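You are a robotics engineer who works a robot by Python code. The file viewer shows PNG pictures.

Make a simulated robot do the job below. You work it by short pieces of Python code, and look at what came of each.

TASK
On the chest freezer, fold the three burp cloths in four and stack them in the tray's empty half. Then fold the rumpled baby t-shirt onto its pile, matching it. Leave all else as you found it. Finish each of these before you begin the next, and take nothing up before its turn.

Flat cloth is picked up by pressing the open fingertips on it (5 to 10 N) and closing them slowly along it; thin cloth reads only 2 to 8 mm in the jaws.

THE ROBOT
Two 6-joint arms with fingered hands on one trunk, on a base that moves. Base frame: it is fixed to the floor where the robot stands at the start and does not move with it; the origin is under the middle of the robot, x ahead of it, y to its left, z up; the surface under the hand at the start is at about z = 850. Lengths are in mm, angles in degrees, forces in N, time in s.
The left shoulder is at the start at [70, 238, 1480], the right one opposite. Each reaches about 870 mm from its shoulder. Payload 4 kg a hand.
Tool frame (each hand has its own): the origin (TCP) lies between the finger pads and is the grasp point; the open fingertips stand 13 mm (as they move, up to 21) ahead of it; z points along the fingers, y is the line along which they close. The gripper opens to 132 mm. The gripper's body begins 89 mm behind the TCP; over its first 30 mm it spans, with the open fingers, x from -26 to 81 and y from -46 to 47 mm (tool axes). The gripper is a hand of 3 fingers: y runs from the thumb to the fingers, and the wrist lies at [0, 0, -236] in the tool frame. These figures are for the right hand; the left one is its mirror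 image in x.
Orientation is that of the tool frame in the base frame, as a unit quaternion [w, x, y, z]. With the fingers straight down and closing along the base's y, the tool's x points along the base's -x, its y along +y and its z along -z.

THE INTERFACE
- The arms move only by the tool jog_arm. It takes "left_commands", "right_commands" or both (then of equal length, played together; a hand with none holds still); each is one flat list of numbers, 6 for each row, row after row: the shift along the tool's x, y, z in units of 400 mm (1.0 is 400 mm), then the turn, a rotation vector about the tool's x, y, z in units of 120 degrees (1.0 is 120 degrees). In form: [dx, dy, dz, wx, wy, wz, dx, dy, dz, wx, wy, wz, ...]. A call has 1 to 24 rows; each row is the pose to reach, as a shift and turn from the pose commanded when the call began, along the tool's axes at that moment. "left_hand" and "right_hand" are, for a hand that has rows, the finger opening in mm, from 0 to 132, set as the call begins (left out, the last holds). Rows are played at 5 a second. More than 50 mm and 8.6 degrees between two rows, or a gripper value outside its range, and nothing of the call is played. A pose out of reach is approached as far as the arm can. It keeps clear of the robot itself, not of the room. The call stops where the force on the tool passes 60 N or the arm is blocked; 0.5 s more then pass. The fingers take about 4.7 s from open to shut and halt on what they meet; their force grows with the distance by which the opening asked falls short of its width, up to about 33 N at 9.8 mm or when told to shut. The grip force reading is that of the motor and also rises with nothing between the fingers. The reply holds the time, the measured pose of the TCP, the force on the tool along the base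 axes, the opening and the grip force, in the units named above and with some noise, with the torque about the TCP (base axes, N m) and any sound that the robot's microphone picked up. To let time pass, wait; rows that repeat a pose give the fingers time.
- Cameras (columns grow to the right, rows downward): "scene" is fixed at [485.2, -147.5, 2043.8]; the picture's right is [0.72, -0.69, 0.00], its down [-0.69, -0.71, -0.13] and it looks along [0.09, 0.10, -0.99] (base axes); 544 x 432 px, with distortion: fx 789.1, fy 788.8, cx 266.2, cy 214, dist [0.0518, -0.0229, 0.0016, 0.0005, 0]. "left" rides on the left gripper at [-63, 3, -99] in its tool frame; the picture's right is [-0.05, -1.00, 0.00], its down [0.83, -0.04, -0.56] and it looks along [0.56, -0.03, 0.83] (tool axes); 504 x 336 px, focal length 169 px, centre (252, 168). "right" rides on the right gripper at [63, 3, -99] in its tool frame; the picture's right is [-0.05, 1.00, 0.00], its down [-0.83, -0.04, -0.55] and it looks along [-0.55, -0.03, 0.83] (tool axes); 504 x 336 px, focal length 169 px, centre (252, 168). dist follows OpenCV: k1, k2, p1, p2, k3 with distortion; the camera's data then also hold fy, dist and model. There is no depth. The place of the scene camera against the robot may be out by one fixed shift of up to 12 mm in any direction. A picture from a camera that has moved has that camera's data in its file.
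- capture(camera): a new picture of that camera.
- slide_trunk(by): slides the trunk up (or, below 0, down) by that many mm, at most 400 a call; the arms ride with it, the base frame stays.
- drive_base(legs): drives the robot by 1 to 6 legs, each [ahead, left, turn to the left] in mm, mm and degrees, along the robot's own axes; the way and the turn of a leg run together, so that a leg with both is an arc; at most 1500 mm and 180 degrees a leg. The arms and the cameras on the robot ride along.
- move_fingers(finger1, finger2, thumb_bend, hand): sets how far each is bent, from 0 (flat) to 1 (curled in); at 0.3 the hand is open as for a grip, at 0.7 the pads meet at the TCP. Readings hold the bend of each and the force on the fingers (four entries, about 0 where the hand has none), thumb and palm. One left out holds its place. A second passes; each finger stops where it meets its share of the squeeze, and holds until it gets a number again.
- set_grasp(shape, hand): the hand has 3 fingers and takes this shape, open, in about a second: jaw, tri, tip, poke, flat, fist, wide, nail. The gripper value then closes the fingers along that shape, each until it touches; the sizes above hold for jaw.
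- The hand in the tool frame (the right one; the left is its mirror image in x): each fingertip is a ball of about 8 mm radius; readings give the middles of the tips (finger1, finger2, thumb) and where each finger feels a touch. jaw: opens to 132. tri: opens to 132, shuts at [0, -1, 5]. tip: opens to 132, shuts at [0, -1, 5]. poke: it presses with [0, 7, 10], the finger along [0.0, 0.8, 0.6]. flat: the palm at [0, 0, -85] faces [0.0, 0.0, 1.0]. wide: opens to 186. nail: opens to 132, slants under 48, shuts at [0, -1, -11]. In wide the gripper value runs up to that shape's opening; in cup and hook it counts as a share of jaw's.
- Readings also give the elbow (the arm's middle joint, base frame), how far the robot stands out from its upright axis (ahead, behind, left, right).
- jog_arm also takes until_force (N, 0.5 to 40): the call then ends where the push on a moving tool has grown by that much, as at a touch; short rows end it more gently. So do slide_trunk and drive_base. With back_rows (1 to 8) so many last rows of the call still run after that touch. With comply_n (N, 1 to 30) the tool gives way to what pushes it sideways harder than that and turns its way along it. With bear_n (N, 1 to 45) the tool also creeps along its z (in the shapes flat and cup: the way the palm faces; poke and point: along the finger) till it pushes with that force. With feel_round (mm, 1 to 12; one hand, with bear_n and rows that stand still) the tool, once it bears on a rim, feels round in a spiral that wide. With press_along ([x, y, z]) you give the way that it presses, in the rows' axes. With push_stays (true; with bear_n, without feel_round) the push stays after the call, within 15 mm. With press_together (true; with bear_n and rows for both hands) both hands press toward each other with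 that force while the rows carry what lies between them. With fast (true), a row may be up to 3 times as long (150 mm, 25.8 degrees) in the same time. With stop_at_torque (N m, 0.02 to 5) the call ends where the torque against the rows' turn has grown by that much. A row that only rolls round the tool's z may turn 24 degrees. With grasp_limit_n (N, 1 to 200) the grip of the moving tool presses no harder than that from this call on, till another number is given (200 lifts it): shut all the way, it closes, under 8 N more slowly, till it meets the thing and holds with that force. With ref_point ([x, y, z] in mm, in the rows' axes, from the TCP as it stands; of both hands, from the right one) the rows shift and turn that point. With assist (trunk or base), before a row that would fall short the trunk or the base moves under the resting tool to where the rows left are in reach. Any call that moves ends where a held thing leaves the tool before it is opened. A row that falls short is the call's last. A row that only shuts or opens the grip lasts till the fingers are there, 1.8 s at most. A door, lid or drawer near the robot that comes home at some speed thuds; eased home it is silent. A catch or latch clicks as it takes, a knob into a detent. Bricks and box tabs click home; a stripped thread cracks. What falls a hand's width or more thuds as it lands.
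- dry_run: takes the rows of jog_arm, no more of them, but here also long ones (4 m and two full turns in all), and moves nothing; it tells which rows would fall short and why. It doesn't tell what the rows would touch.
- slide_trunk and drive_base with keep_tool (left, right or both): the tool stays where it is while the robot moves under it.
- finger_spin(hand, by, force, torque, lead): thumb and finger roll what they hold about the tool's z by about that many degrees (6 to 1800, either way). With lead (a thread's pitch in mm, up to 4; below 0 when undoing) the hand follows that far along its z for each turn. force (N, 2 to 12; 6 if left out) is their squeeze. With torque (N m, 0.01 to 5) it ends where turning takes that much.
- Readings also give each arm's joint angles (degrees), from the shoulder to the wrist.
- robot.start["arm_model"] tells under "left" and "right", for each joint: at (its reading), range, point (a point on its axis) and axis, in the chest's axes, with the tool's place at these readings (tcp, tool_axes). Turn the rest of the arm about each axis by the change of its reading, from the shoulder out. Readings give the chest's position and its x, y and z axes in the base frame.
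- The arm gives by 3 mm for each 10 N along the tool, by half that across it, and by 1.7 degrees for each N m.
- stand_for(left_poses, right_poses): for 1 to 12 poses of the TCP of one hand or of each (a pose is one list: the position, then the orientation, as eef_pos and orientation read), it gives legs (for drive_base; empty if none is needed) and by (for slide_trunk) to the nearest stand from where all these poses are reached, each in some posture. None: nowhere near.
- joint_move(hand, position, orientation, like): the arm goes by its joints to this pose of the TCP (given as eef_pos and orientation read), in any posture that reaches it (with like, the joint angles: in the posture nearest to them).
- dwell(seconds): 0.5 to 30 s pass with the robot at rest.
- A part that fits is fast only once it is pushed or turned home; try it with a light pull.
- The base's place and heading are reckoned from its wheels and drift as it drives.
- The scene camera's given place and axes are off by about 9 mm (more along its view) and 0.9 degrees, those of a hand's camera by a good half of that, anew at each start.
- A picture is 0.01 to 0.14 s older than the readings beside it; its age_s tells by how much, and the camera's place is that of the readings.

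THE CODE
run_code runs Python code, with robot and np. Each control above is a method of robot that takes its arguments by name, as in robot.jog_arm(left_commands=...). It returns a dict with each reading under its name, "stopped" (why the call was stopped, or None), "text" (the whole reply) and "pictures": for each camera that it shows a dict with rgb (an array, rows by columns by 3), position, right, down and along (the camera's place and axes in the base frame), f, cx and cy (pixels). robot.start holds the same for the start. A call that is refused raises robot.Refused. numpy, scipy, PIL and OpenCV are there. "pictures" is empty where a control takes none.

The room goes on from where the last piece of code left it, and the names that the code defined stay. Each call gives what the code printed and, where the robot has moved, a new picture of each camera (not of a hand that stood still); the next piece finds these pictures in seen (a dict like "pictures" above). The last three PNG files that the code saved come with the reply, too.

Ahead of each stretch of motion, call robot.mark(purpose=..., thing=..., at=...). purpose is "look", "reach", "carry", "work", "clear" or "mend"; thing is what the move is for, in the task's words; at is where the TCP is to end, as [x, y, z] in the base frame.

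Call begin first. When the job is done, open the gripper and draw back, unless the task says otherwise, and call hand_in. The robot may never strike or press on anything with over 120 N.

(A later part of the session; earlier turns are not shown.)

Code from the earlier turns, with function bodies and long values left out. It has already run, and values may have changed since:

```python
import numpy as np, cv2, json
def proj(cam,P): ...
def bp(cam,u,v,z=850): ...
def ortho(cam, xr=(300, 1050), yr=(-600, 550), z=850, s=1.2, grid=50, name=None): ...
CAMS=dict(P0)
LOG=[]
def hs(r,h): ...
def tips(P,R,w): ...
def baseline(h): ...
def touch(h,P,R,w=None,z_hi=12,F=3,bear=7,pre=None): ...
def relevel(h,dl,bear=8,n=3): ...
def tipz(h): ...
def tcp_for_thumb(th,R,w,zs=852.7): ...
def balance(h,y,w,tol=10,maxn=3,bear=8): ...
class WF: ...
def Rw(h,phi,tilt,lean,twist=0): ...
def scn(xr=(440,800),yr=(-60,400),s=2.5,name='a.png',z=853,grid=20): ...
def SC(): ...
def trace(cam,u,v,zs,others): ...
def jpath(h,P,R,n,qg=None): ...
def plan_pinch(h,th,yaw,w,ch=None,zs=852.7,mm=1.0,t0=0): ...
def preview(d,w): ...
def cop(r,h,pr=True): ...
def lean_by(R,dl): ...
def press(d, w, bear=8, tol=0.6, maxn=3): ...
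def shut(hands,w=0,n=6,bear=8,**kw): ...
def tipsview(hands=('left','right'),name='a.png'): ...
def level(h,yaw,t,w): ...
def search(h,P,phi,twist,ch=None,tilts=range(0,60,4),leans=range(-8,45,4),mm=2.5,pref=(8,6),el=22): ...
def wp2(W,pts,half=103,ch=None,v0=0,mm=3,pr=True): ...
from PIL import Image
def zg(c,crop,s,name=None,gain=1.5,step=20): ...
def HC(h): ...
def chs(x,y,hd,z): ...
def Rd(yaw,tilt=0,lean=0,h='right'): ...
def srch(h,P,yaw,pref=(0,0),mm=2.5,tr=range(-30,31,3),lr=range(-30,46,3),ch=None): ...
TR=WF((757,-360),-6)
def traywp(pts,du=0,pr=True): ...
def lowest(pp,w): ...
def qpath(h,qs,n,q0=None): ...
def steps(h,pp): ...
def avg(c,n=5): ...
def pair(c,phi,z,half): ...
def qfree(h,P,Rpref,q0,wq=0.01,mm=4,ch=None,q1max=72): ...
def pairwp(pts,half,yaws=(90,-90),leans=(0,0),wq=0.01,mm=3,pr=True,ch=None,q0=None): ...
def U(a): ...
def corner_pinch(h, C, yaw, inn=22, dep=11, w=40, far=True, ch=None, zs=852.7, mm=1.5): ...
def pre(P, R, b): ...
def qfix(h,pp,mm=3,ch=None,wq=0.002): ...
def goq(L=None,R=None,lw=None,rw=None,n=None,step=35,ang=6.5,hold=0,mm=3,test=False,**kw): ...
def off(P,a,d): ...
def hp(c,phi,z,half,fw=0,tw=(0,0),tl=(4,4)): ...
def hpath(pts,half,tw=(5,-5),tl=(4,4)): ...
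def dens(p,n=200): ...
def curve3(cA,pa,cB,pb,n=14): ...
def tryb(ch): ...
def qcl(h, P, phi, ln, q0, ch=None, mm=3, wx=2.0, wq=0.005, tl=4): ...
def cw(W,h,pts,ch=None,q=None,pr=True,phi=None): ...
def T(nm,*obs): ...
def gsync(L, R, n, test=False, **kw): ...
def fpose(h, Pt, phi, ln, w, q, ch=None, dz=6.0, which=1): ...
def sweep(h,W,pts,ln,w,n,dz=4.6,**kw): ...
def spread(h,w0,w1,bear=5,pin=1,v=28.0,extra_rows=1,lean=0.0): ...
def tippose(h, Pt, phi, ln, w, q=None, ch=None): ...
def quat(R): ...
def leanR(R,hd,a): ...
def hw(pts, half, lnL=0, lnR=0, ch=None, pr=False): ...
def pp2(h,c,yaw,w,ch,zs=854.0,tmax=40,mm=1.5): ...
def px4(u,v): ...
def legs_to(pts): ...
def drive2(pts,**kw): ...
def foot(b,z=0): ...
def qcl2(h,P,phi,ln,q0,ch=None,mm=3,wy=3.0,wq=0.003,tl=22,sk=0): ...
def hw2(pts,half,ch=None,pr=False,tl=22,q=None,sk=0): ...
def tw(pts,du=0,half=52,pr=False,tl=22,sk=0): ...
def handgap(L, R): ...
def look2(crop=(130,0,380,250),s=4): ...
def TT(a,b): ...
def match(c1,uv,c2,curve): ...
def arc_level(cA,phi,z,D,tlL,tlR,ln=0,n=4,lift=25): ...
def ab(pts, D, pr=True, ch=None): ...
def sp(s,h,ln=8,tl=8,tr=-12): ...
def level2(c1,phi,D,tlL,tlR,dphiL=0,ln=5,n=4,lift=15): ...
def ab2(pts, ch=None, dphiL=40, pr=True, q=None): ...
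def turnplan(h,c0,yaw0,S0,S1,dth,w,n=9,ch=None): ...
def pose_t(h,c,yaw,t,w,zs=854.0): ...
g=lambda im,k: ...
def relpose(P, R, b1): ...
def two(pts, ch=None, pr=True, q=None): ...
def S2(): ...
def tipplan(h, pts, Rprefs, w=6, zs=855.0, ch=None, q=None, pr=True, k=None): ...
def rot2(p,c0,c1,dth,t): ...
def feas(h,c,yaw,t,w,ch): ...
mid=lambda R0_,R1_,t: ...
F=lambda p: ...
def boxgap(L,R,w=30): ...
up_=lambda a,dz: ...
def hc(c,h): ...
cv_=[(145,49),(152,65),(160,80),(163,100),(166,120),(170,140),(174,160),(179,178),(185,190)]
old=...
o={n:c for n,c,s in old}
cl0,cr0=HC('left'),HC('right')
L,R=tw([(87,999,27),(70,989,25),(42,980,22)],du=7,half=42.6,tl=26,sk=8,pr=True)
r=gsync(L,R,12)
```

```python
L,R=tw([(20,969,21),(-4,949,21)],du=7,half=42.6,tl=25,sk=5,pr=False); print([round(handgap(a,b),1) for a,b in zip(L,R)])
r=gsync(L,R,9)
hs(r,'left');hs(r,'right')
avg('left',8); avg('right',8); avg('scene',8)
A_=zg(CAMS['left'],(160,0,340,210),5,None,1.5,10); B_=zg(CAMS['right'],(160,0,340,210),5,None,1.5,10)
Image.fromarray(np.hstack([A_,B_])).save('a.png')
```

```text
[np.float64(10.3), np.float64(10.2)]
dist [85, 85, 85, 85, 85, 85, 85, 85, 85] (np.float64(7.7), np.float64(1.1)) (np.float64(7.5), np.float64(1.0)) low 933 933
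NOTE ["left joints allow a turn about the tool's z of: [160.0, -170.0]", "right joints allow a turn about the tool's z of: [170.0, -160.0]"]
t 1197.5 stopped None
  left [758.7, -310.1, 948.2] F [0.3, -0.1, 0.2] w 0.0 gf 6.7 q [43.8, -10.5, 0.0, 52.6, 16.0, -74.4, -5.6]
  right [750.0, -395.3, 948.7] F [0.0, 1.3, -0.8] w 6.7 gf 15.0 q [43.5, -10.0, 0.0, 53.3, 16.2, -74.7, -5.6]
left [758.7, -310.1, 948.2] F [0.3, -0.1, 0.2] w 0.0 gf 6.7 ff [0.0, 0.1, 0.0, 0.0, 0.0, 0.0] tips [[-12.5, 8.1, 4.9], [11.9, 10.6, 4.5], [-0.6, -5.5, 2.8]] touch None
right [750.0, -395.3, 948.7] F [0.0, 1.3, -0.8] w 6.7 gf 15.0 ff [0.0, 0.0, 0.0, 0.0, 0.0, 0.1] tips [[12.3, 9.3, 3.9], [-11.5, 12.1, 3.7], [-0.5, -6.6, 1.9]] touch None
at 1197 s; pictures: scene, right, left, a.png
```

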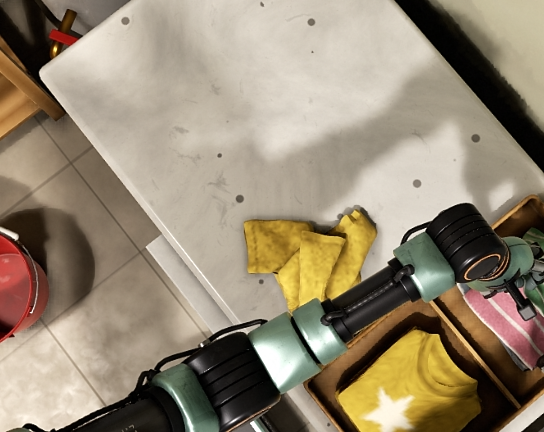

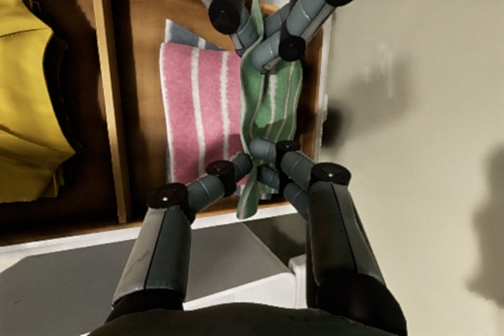

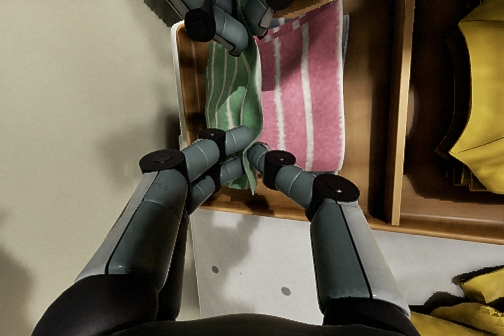

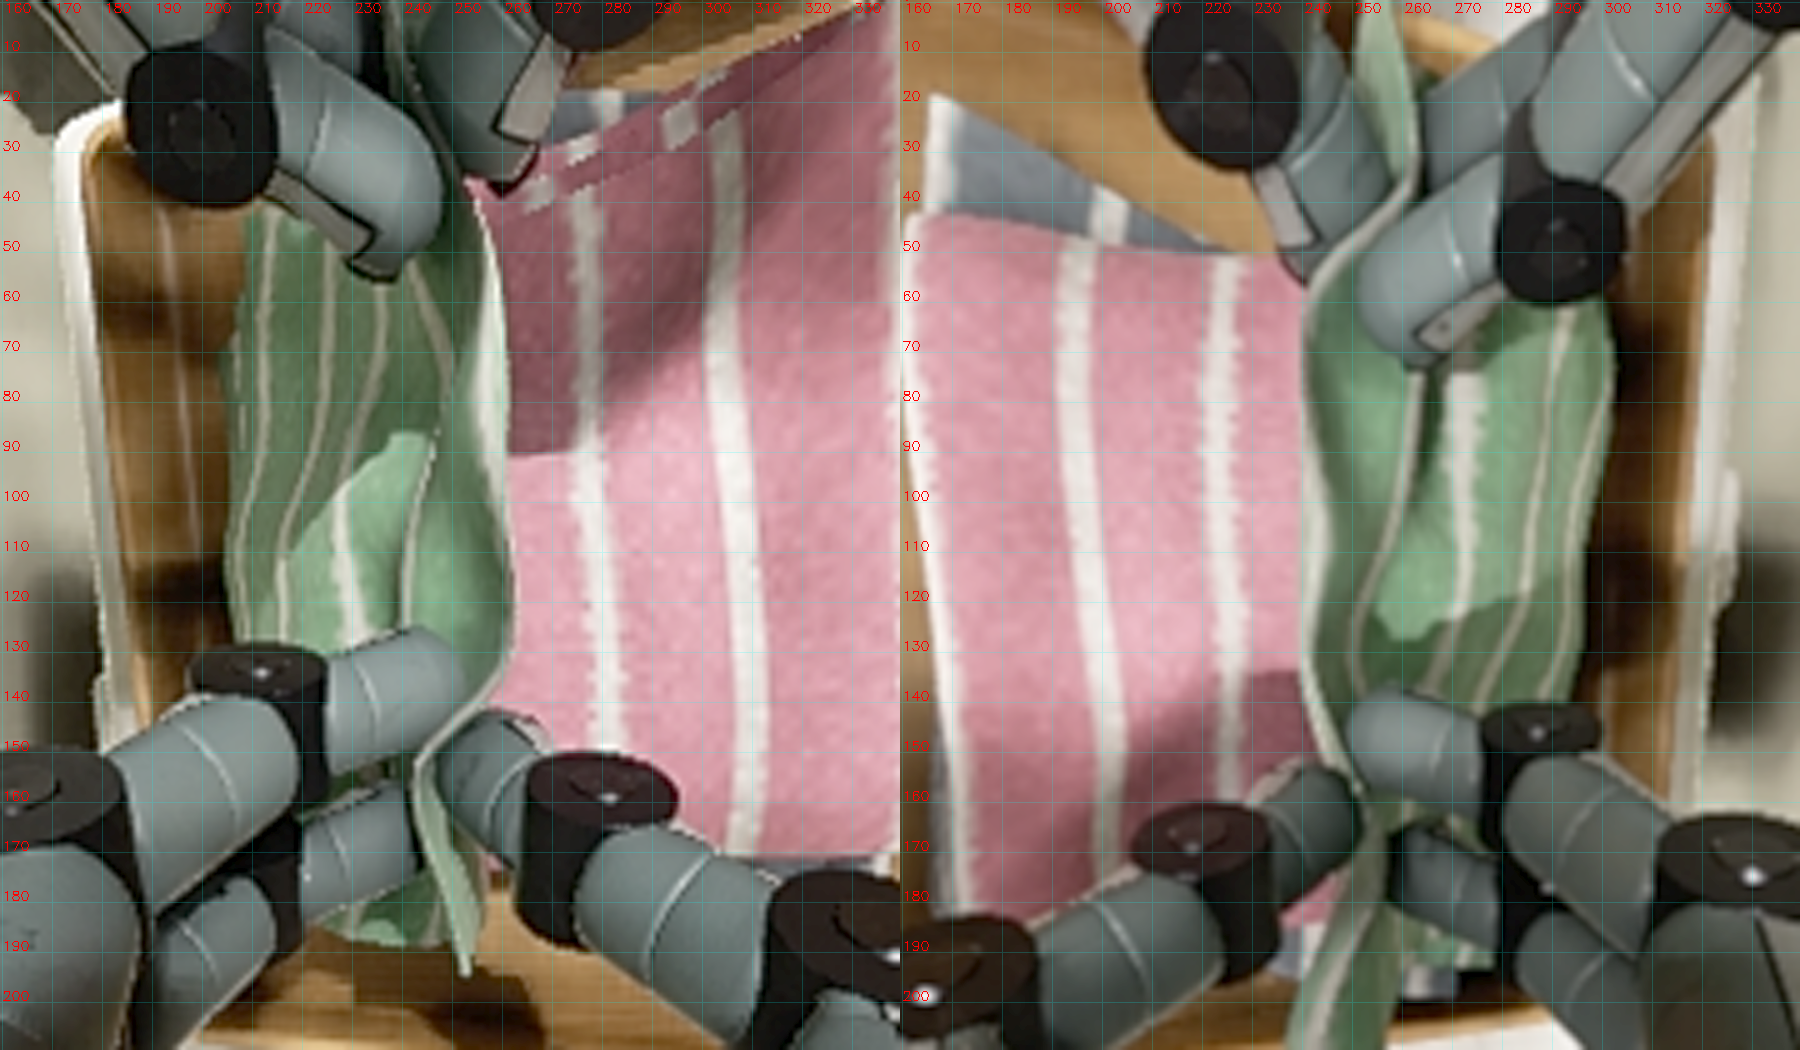

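```python
L,R=tw([(-28,932,23),(-46,914,26)],du=6,half=42.6,tl=25,sk=3,pr=False); print([round(handgap(a,b),1) for a,b in zip(L,R)])
r=gsync(L,R,9)
hs(r,'left');hs(r,'right')
avg('left',8); avg('right',8); avg('scene',8)
A_=zg(CAMS['left'],(140,0,340,220),5,None,1.5,10); B_=zg(CAMS['right'],(160,0,360,220),5,None,1.5,10)
Image.fromarray(np.hstack([A_,B_])).save('a.png')
```

```text
[np.float64(11.5), np.float64(22.6)]
dist [86, 85, 85, 85, 85, 85, 85, 85, 85] (np.float64(7.5), np.float64(0.9)) (np.float64(7.6), np.float64(0.8)) low 898 898
NOTE ["left joints allow a turn about the tool's z of: [160.0, -180.0]", "right joints allow a turn about the tool's z of: [180.0, -160.0]"]
t 1199.7 stopped None
  left [715.6, -306.7, 914.1] F [0.4, 0.2, 0.2] w 0.0 gf 6.8 q [31.1, -10.6, 0.0, 66.1, 18.1, -73.4, -7.1]
  right [706.7, -391.6, 914.9] F [0.3, 0.7, -1.1] w 6.7 gf 15.1 q [30.6, -10.1, 0.0, 67.1, 18.2, -73.7, -7.0]
left [715.6, -306.7, 914.1] F [0.4, 0.2, 0.2] w 0.0 gf 6.8 ff [0.0, 0.1, 0.1, 0.1, 0.1, 0.0] tips [[-12.5, 8.1, 4.9], [11.9, 10.6, 4.5], [-0.6, -5.5, 2.8]] touch None
right [706.7, -391.6, 914.9] F [0.3, 0.7, -1.1] w 6.7 gf 15.1 ff [0.0, 0.0, 0.0, 0.1, 0.0, 0.1] tips [[12.3, 9.3, 3.9], [-11.5, 12.1, 3.7], [-0.5, -6.6, 1.9]] touch None
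at 1200 s; pictures: scene, right, left, a.png
```

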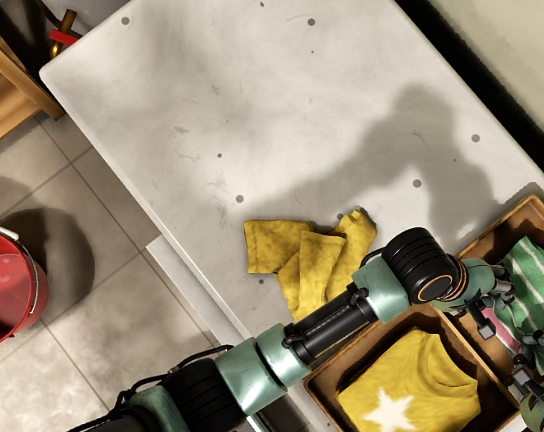

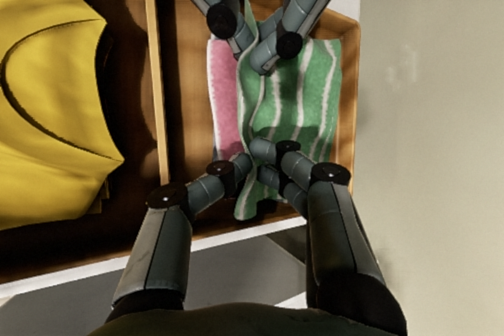

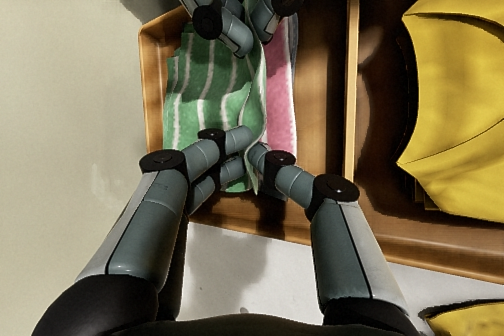

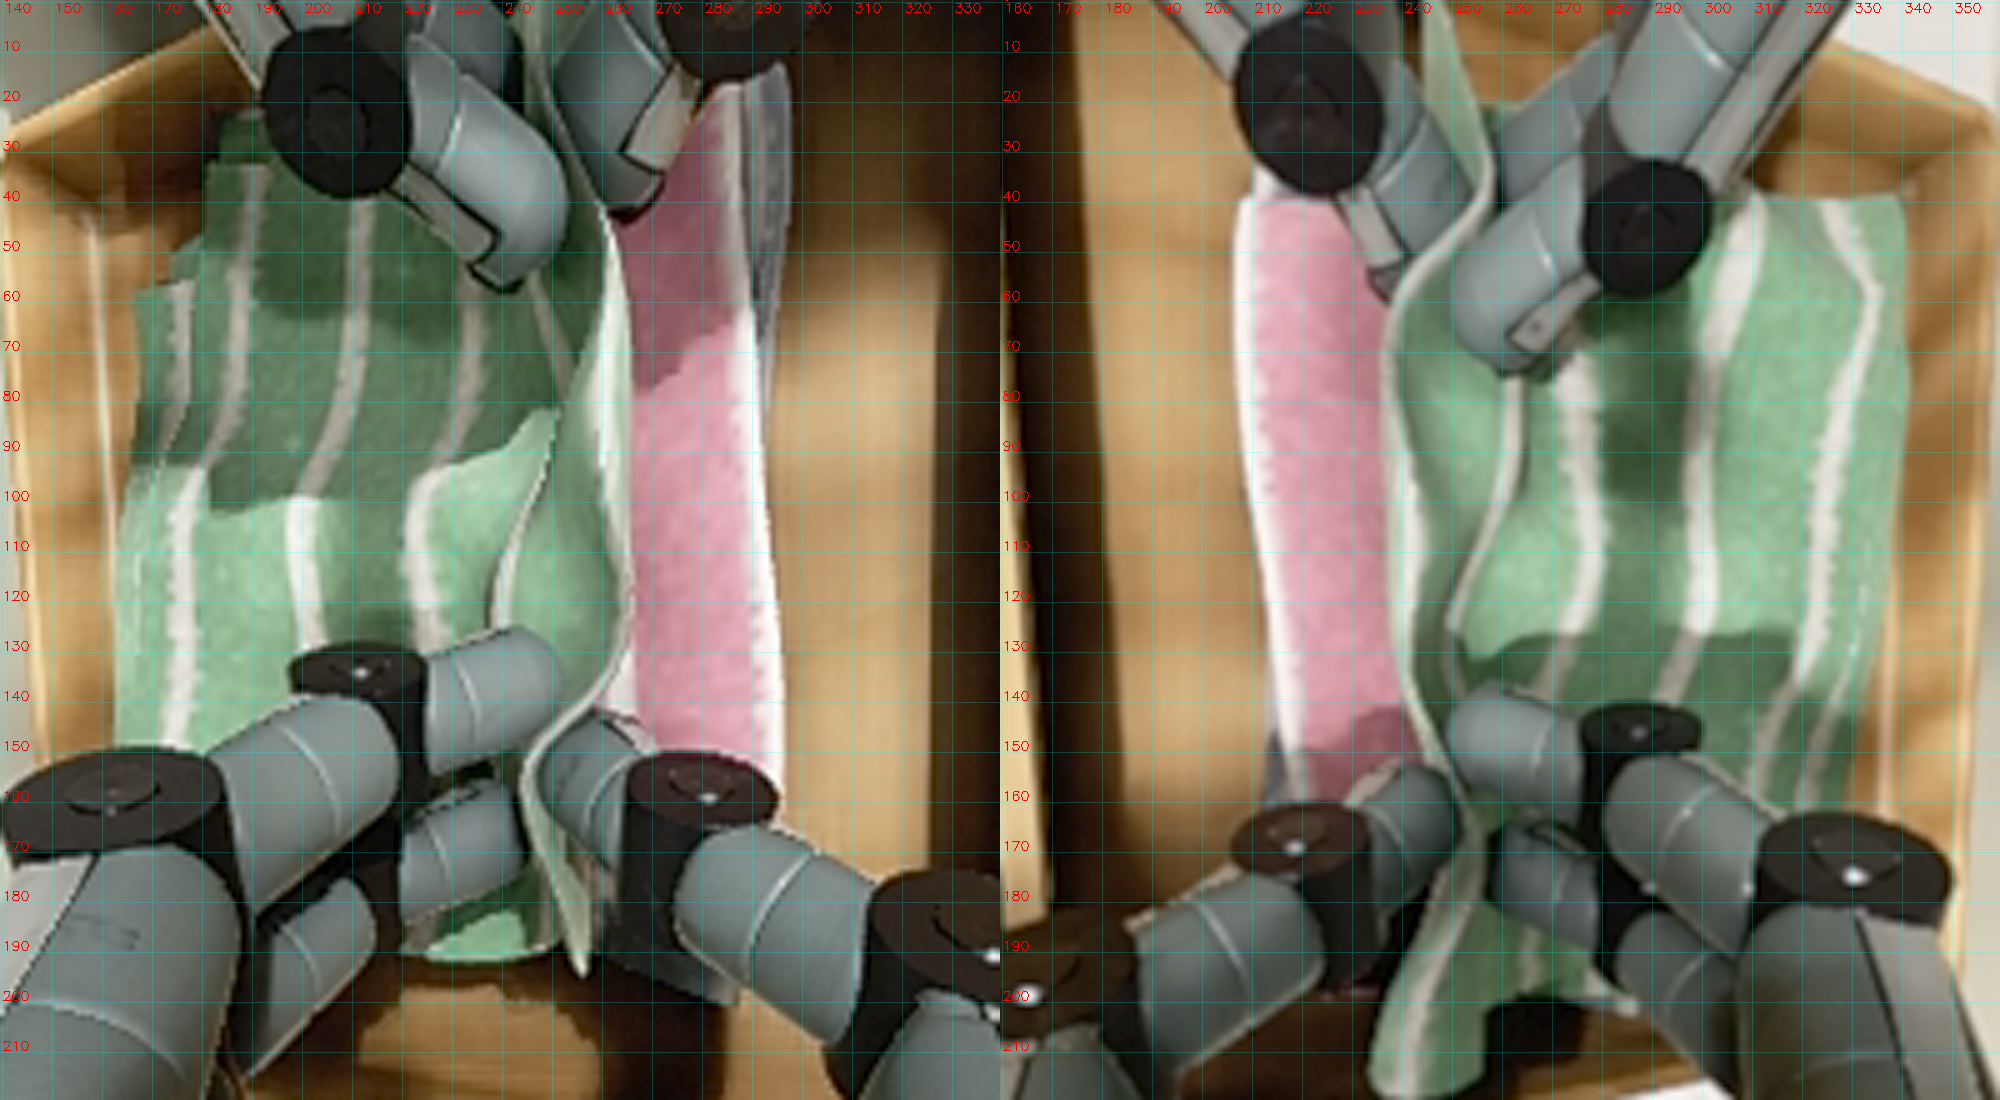

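```python
L,R=tw([(-53,906,26)],du=6,half=42.6,tl=25,sk=0)
r=gsync(L,R,4,quiet=True); hs(r,'left');hs(r,'right')
robot.mark(purpose='clear',thing='green burp cloth',at=[float(x) for x in TR.p(-20,6,1005)])
L,R=tw([(-56,907,25),(-60,910,22)],du=6,half=43.5,tl=26,sk=0)
r=gsync(L,R,6,lw=30,rw=30,quiet=True)
L1,R1=tw([(-59,928,20),(-50,962,18)],du=6,half=45,tl=26)
L2,R2=tw([(-20,1005,18)],du=2,half=85.0,tl=22)
r=gsync(L1+L2,R1+R2,9)
avg('left',8); avg('right',8); avg('scene',8)
Image.fromarray(np.hstack([zg(CAMS[h],(150,0,350,180),5,None,1.5,10) for h in('left','right')])).save('b.png')
Image.fromarray(np.hstack([g(ortho(HC(h),xr=(640,880),yr=(-490,-240),s=3.6,grid=20,z=890),1.3) for h in('left','right')])).save('a.png')
```

```text
dist [85, 85, 85, 85] (np.float64(3.0), np.float64(1.0)) (np.float64(3.2), np.float64(0.9)) low 891 890
left [709.5, -306.2, 905.5] F [0.6, -0.3, 0.7] w 0.0 gf 6.9 ff [0.0, 0.0, 0.0, 0.1, 0.1, 0.1] tips [[-12.5, 8.1, 4.9], [11.9, 10.6, 4.5], [-0.6, -5.5, 2.8]] touch None
right [700.4, -391.0, 905.1] F [0.4, 0.4, -0.3] w 6.7 gf 15.2 ff [0.0, 0.1, 0.1, 0.1, 0.1, 0.1] tips [[12.3, 9.3, 3.9], [-11.5, 12.1, 3.7], [-0.5, -6.6, 1.9]] touch None
dist [86, 87, 87, 87, 87, 87] (np.float64(1.7), np.float64(1.0)) (np.float64(1.7), np.float64(0.9)) low 890 890
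dist [89, 90, 90, 90, 96, 112, 132, 153, 170] (np.float64(15.9), np.float64(1.0)) (np.float64(16.2), np.float64(1.2)) low 904 904
NOTE ["left joints allow a turn about the tool's z of: [170.0, -160.0]", "right joints allow a turn about the tool's z of: [170.0, -170.0]"]
t 1204.5 stopped None
  left [746.4, -271.4, 1004.7] F [0.5, 0.2, 0.4] w 29.6 gf 0.0 q [43.5, -8.5, 0.0, 65.5, 14.5, -89.6, 3.7]
  right [730.0, -439.9, 1005.4] F [-0.1, 0.4, -0.6] w 30.8 gf 0.1 q [43.7, -7.0, 0.0, 65.6, 15.5, -90.3, 3.3]
at 1204 s; pictures: scene, right, left, b.png, a.png
```

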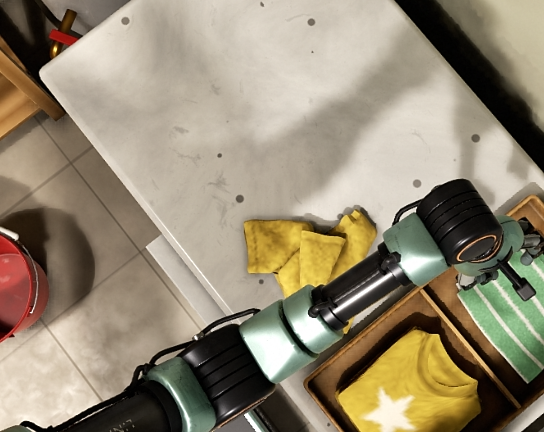

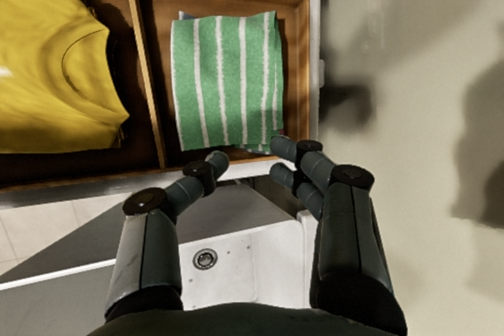

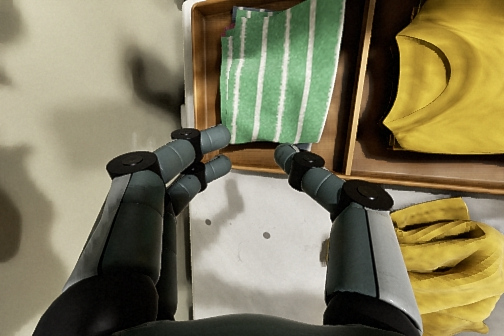

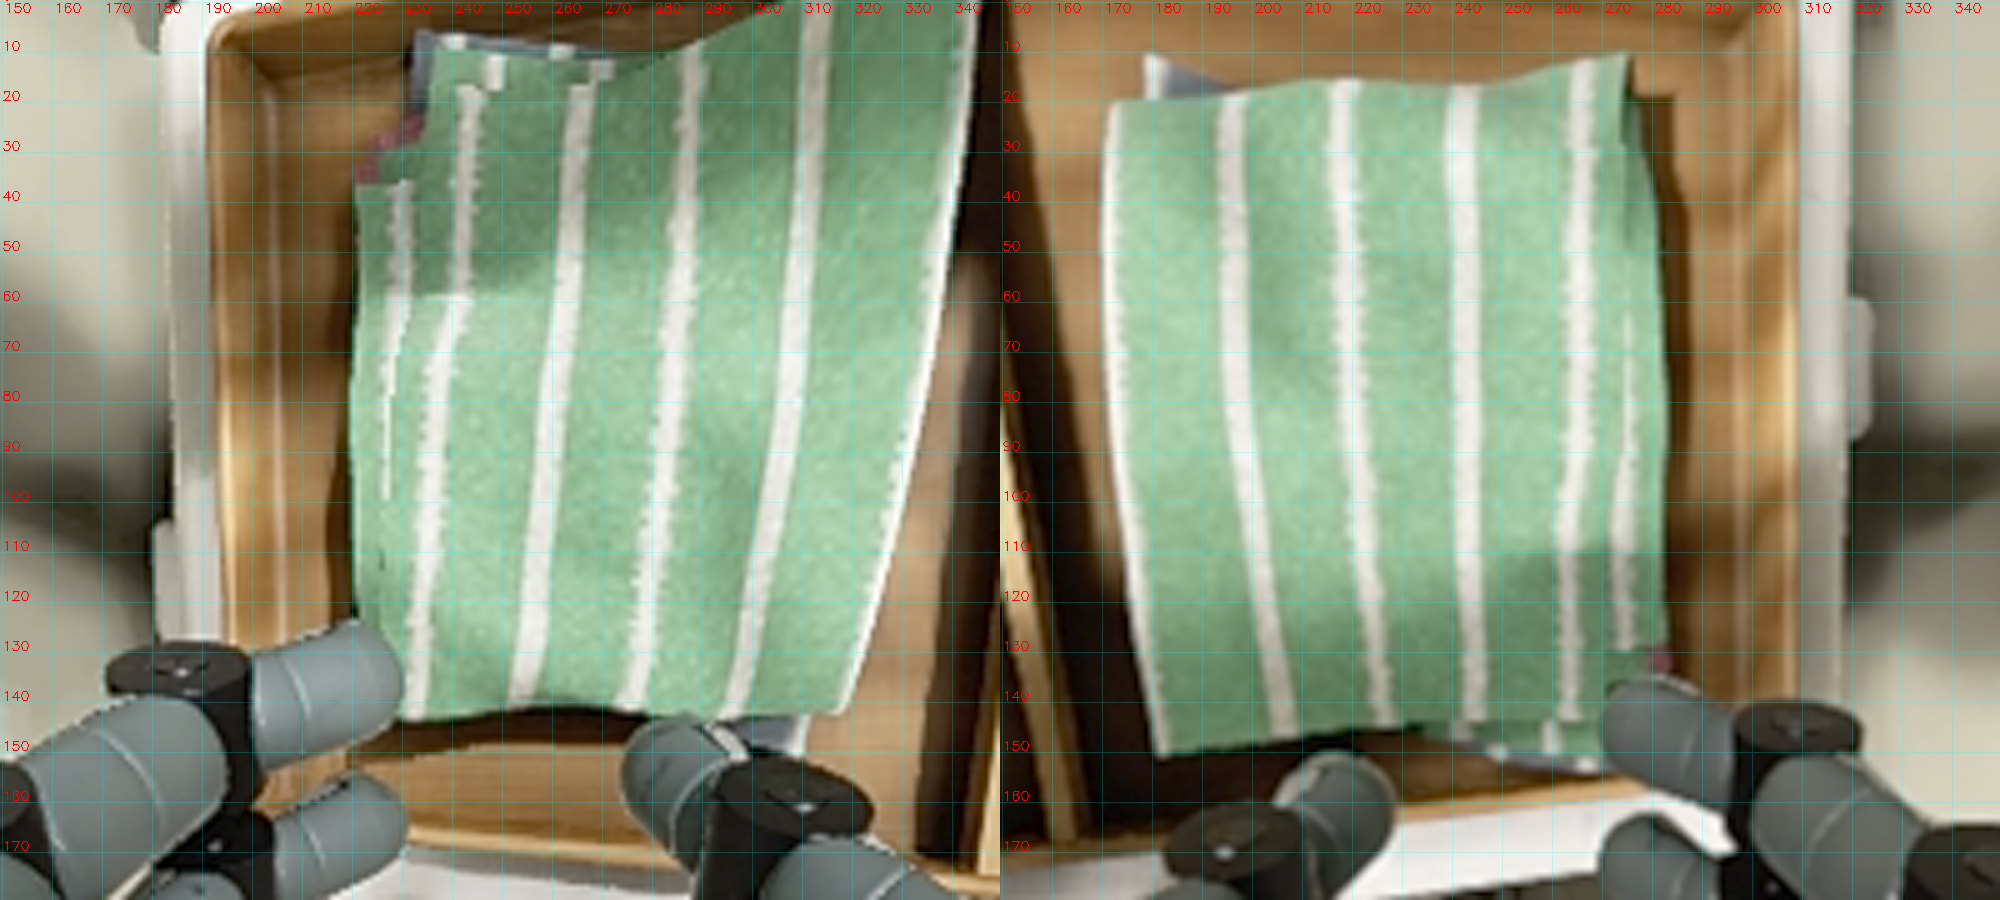

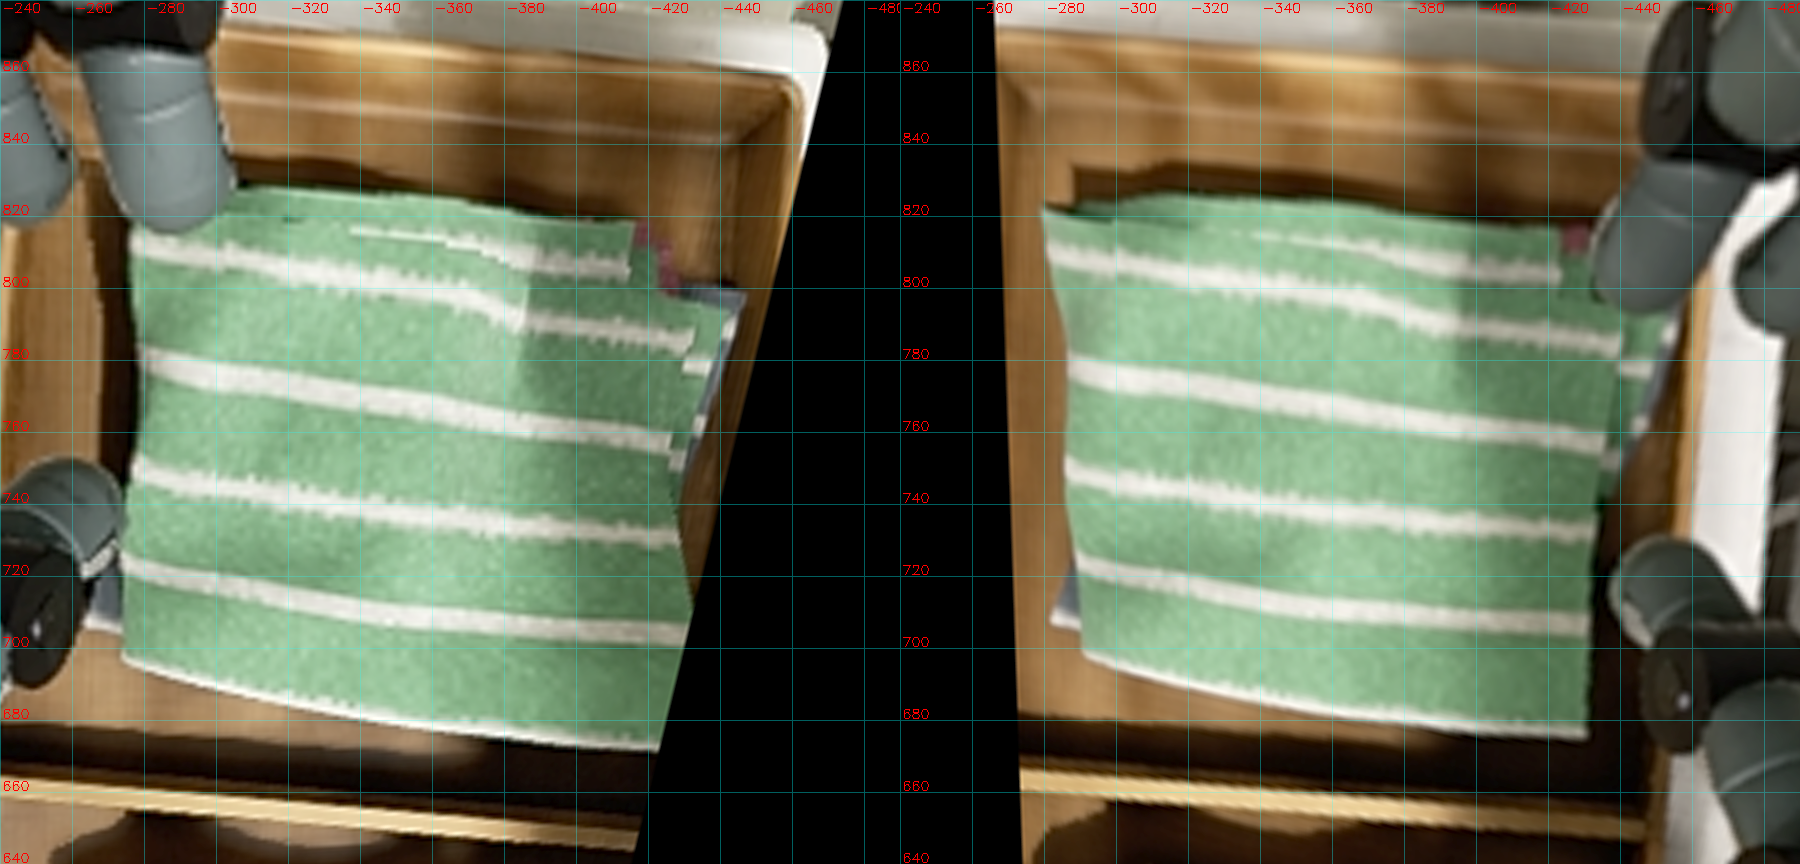

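```python
avg('left',16); avg('right',16)
Image.fromarray(np.hstack([zg(CAMS['left'],(210,0,290,70),12,None,1.7,10),zg(CAMS['right'],(220,100,300,170),12,None,1.7,10)])).save('a.png')
for nm,a,b in [('L1 s9',(244.5,17),(264,143)),('L1 s8',(266.5,16.5),(243.5,143.5)),('L4 s9',(249,11),(260,150)),('L2 s9',(230,36),(275,129.5)),('L2 corner',(221,36.5),(283,128.5)),('fold left',(317,142),(172,20)),('s6 left',(295,143),(196,19)),('s7 left',(275,142),(218,15.5)),('s8 left',(253,141),(242,17)),('s9 left',(232,143),(267,11))]:
    print(nm,TT(a,b))
```

```text
L1 s9 (array([ 41., -77., 875.]), array([0.9, 0.9]))
L1 s8 (array([ 11., -76., 872.]), array([0.1, 0.1]))
L4 s9 (array([ 37., -88., 868.]), array([0.5, 0.5]))
L2 s9 (array([ 62., -58., 873.]), array([0.1, 0.1]))
L2 corner (array([ 74., -57., 875.]), array([0.2, 0.2]))
fold left (array([-69.,  81., 857.]), array([1.1, 1.1]))
s6 left (array([-39.,  85., 858.]), array([0.4, 0.4]))
s7 left (array([-12.,  84., 871.]), array([0.2, 0.2]))
s8 left (array([ 19.,  85., 874.]), array([1.3, 1.3]))
s9 left (array([ 49.,  89., 884.]), array([0.7, 0.7]))
at 1204 s; pictures: a.png
```

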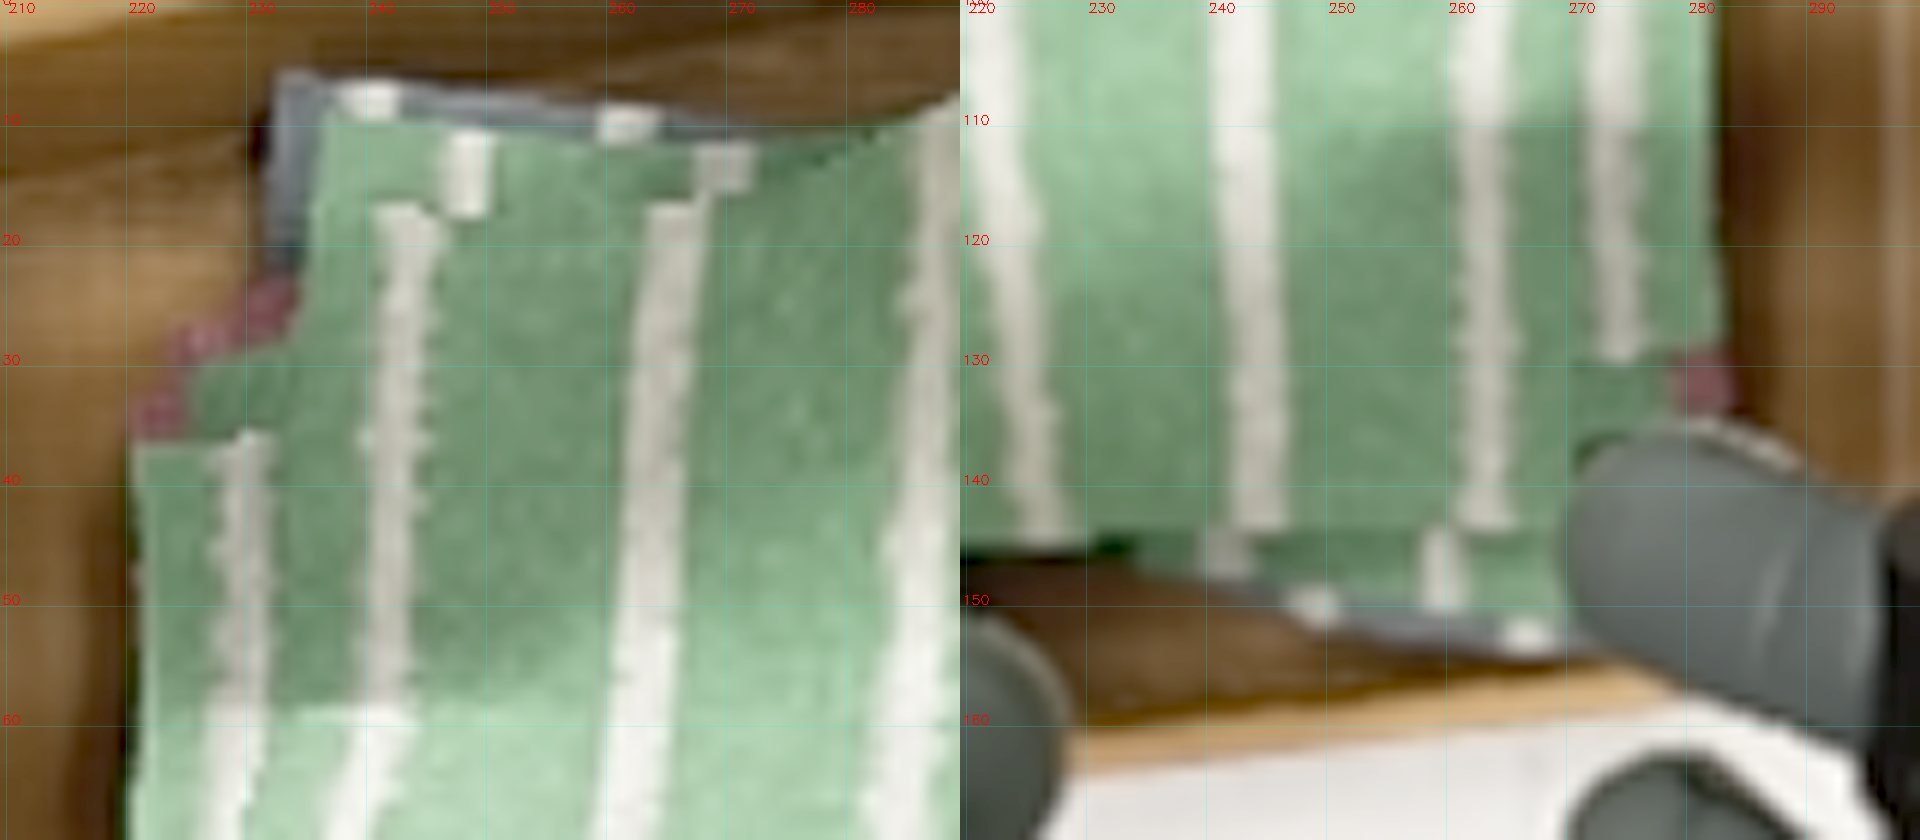

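```python
ims=[c['rgb'].astype(float) for n,c,s in LOG if n=='scene' and 1117<s['time_s']<1126]
sc=dict(S2()); sc['rgb']=np.mean(ims,0).round().astype(np.uint8); print(len(ims))
ims2=[c['rgb'].astype(float) for n,c,s in LOG if n=='scene' and 1175<s['time_s']<1181]
sc2_=dict(S2()); sc2_['rgb']=np.mean(ims2,0).round().astype(np.uint8)
A=ortho(sc,xr=(460,720),yr=(-240,40),z=865,s=3.6,grid=20); B=ortho(sc,xr=(420,680),yr=(-480,-220),z=905,s=3.6,grid=20)
Image.fromarray(g(np.hstack([A,B]),1.15)).save('a.png')
Image.fromarray(zg(CAMS['left'],(300,0,504,336),4,None,1.5,20)).save('b.png')
```

```text
5
at 1204 s; pictures: a.png, b.png
```

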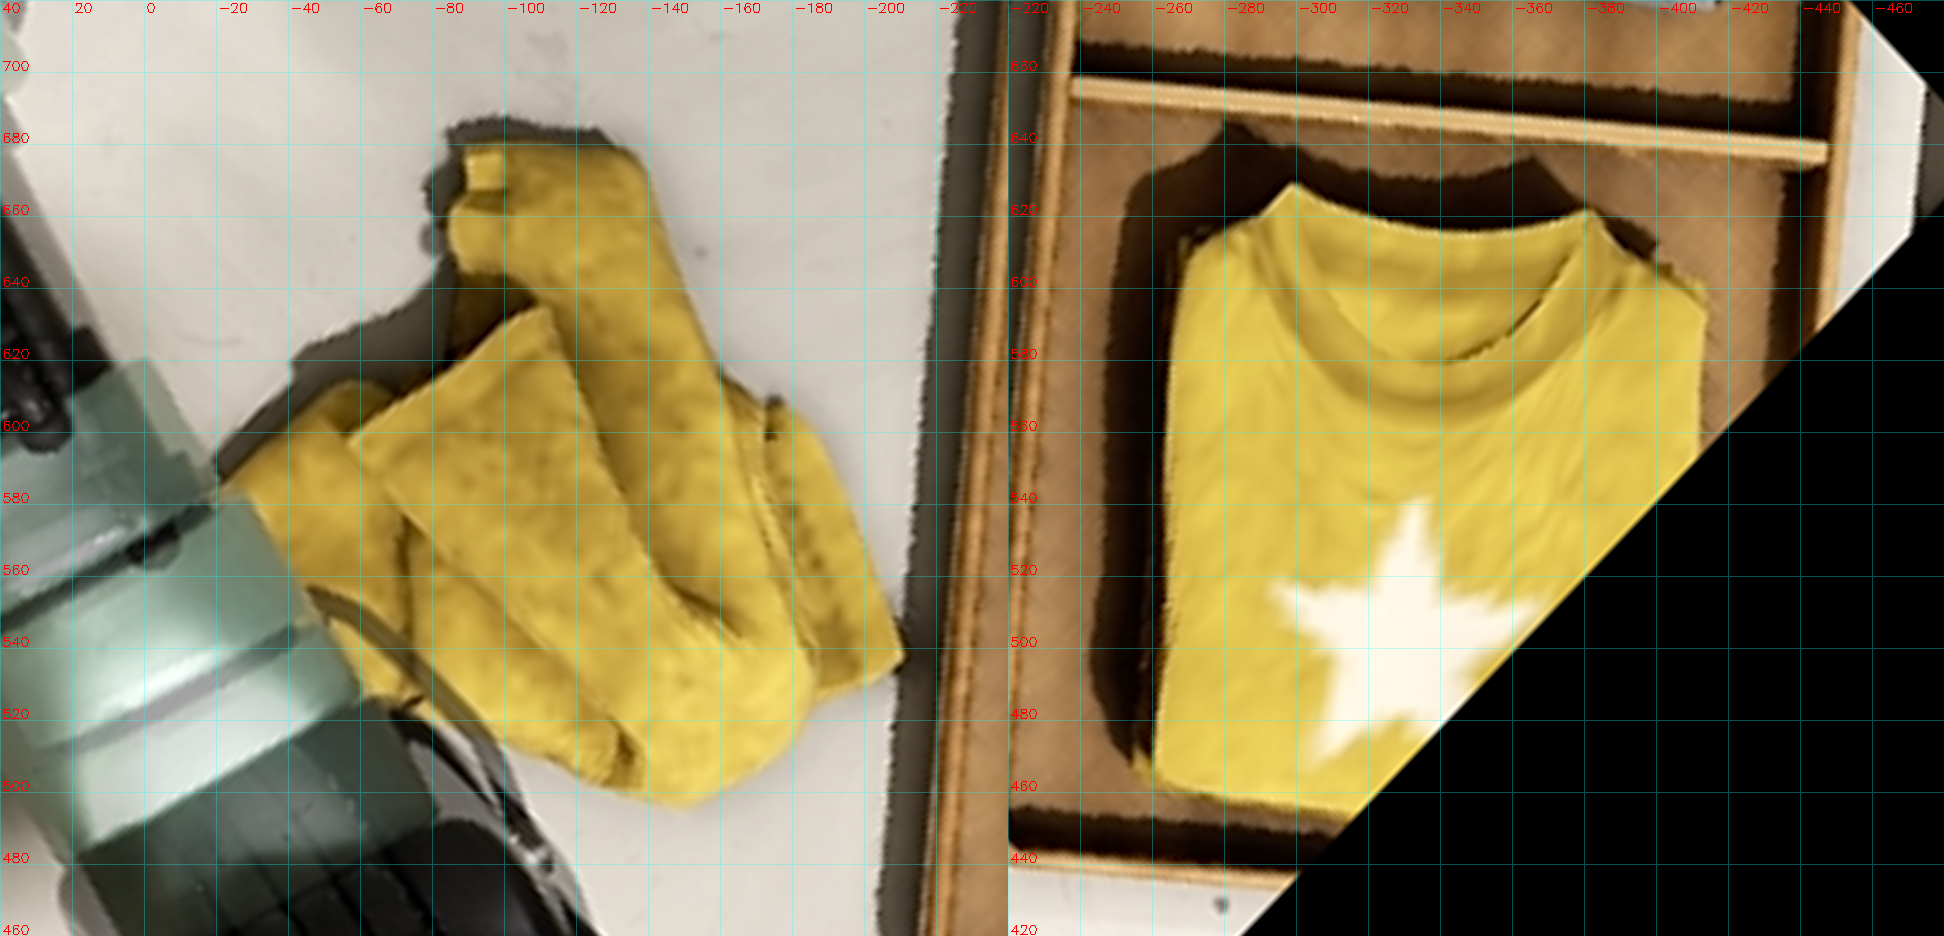

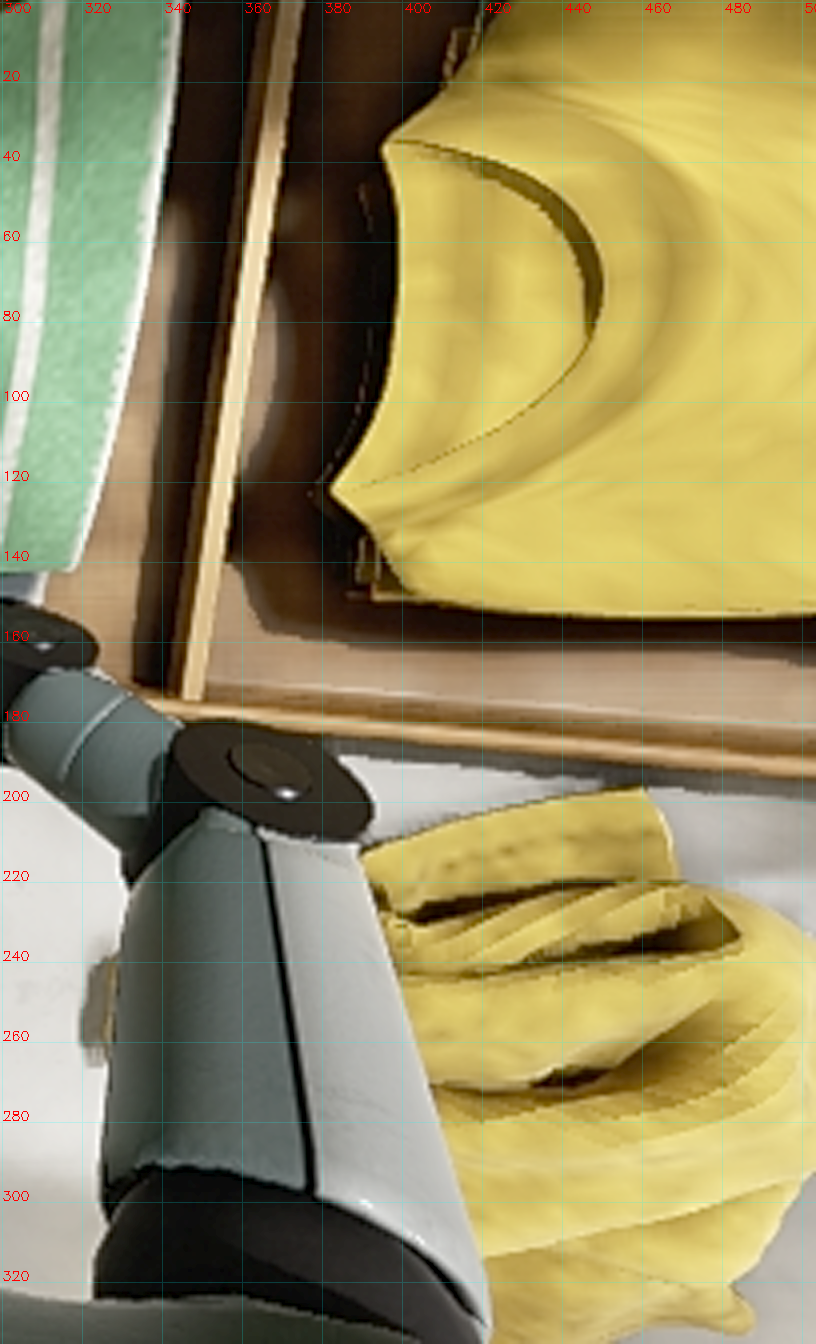

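```python
def ymask(rgb):
    f=rgb.astype(float)+1; return (f[...,0]>1.0*f[...,1])&(f[...,0]<1.45*f[...,1])&(f[...,2]<0.42*f[...,1])&(f[...,1]>40)
sc_=[(ymask(c['rgb'])[200:340,235:385].sum(),i) for i,(n,c,s) in enumerate(LOG) if n=='scene']
sc_.sort(reverse=True); print(sc_[:5],len(LOG))
top=[i for v,i in sc_[:40]]
im=np.mean([LOG[i][1]['rgb'].astype(float) for i in top],0).round().astype(np.uint8)
HEAP=dict(S2()); HEAP['rgb']=im
Image.fromarray(g(ortho(HEAP,xr=(470,710),yr=(-230,40),z=865,s=5,grid=20),1.15)).save('a.png')
# hand views which contain the heap
cands=[]
pts=np.array([[500,-140,860],[680,-110,860],[545,10,860],[540,-205,860],[580,-110,890.]])
for i,(n,c,s) in enumerate(LOG):
    if n=='scene': continue
    d=(pts-c['position'])@np.array(c['along'])
    if (d<30).any(): continue
    uv=proj(c,pts)
    if (uv[:,0]<0).any() or (uv[:,0]>503).any() or (uv[:,1]<0).any() or (uv[:,1]>335).any(): continue
    x0,y0=uv.min(0).astype(int); x1,y1=uv.max(0).astype(int)
    cands.append((int(ymask(c['rgb'])[y0:y1,x0:x1].sum()),i,n,round(s['time_s']),np.round(c['position']).tolist()))
cands.sort(reverse=True); seen_=set(); best=[]
for c in cands:
    if (c[2],c[3]) in seen_: continue
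    seen_.add((c[2],c[3])); best.append(c)
for c in best[:25]: print(c)
```

```text
[(np.int64(9162), 490), (np.int64(9157), 487), (np.int64(9155), 488), (np.int64(9150), 664), (np.int64(9147), 489)] 2084
(16544, 787, 'right', 660, [538.0, -4.0, 1074.0])
(11335, 1, 'right', 5, [560.0, 80.0, 1092.0])
(11162, 1706, 'right', 1105, [706.0, 120.0, 1071.0])
(9718, 108, 'right', 185, [697.0, 118.0, 1094.0])
(8655, 1600, 'right', 1064, [677.0, 182.0, 1158.0])
(8265, 123, 'right', 193, [613.0, 86.0, 991.0])
(8129, 1940, 'right', 1179, [698.0, 182.0, 1163.0])
(6918, 1256, 'right', 965, [701.0, 148.0, 1130.0])
(6468, 111, 'right', 188, [629.0, 108.0, 1009.0])
(5981, 1573, 'right', 1061, [667.0, 199.0, 1115.0])
(5923, 117, 'right', 190, [607.0, 82.0, 1008.0])
(5763, 120, 'right', 191, [610.0, 80.0, 1022.0])
(5700, 126, 'right', 195, [614.0, 86.0, 994.0])
(5562, 1931, 'right', 1176, [678.0, 201.0, 1114.0])
(4909, 744, 'right', 628, [624.0, 86.0, 1140.0])
(4433, 74, 'right', 119, [549.0, 14.0, 1236.0])
(4269, 758, 'right', 636, [638.0, 150.0, 1048.0])
(4071, 243, 'right', 344, [732.0, 213.0, 1164.0])
(4004, 1680, 'left', 1096, [709.0, -287.0, 1122.0])
(3923, 299, 'right', 411, [605.0, 98.0, 1156.0])
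(3766, 254, 'right', 348, [755.0, 161.0, 1074.0])
(3597, 288, 'right', 398, [622.0, 117.0, 1115.0])
(3576, 699, 'right', 585, [566.0, 96.0, 1082.0])
(3500, 766, 'right', 641, [697.0, 139.0, 1019.0])
(3356, 52, 'right', 82, [520.0, 22.0, 1277.0])
at 1204 s; pictures: a.png
```

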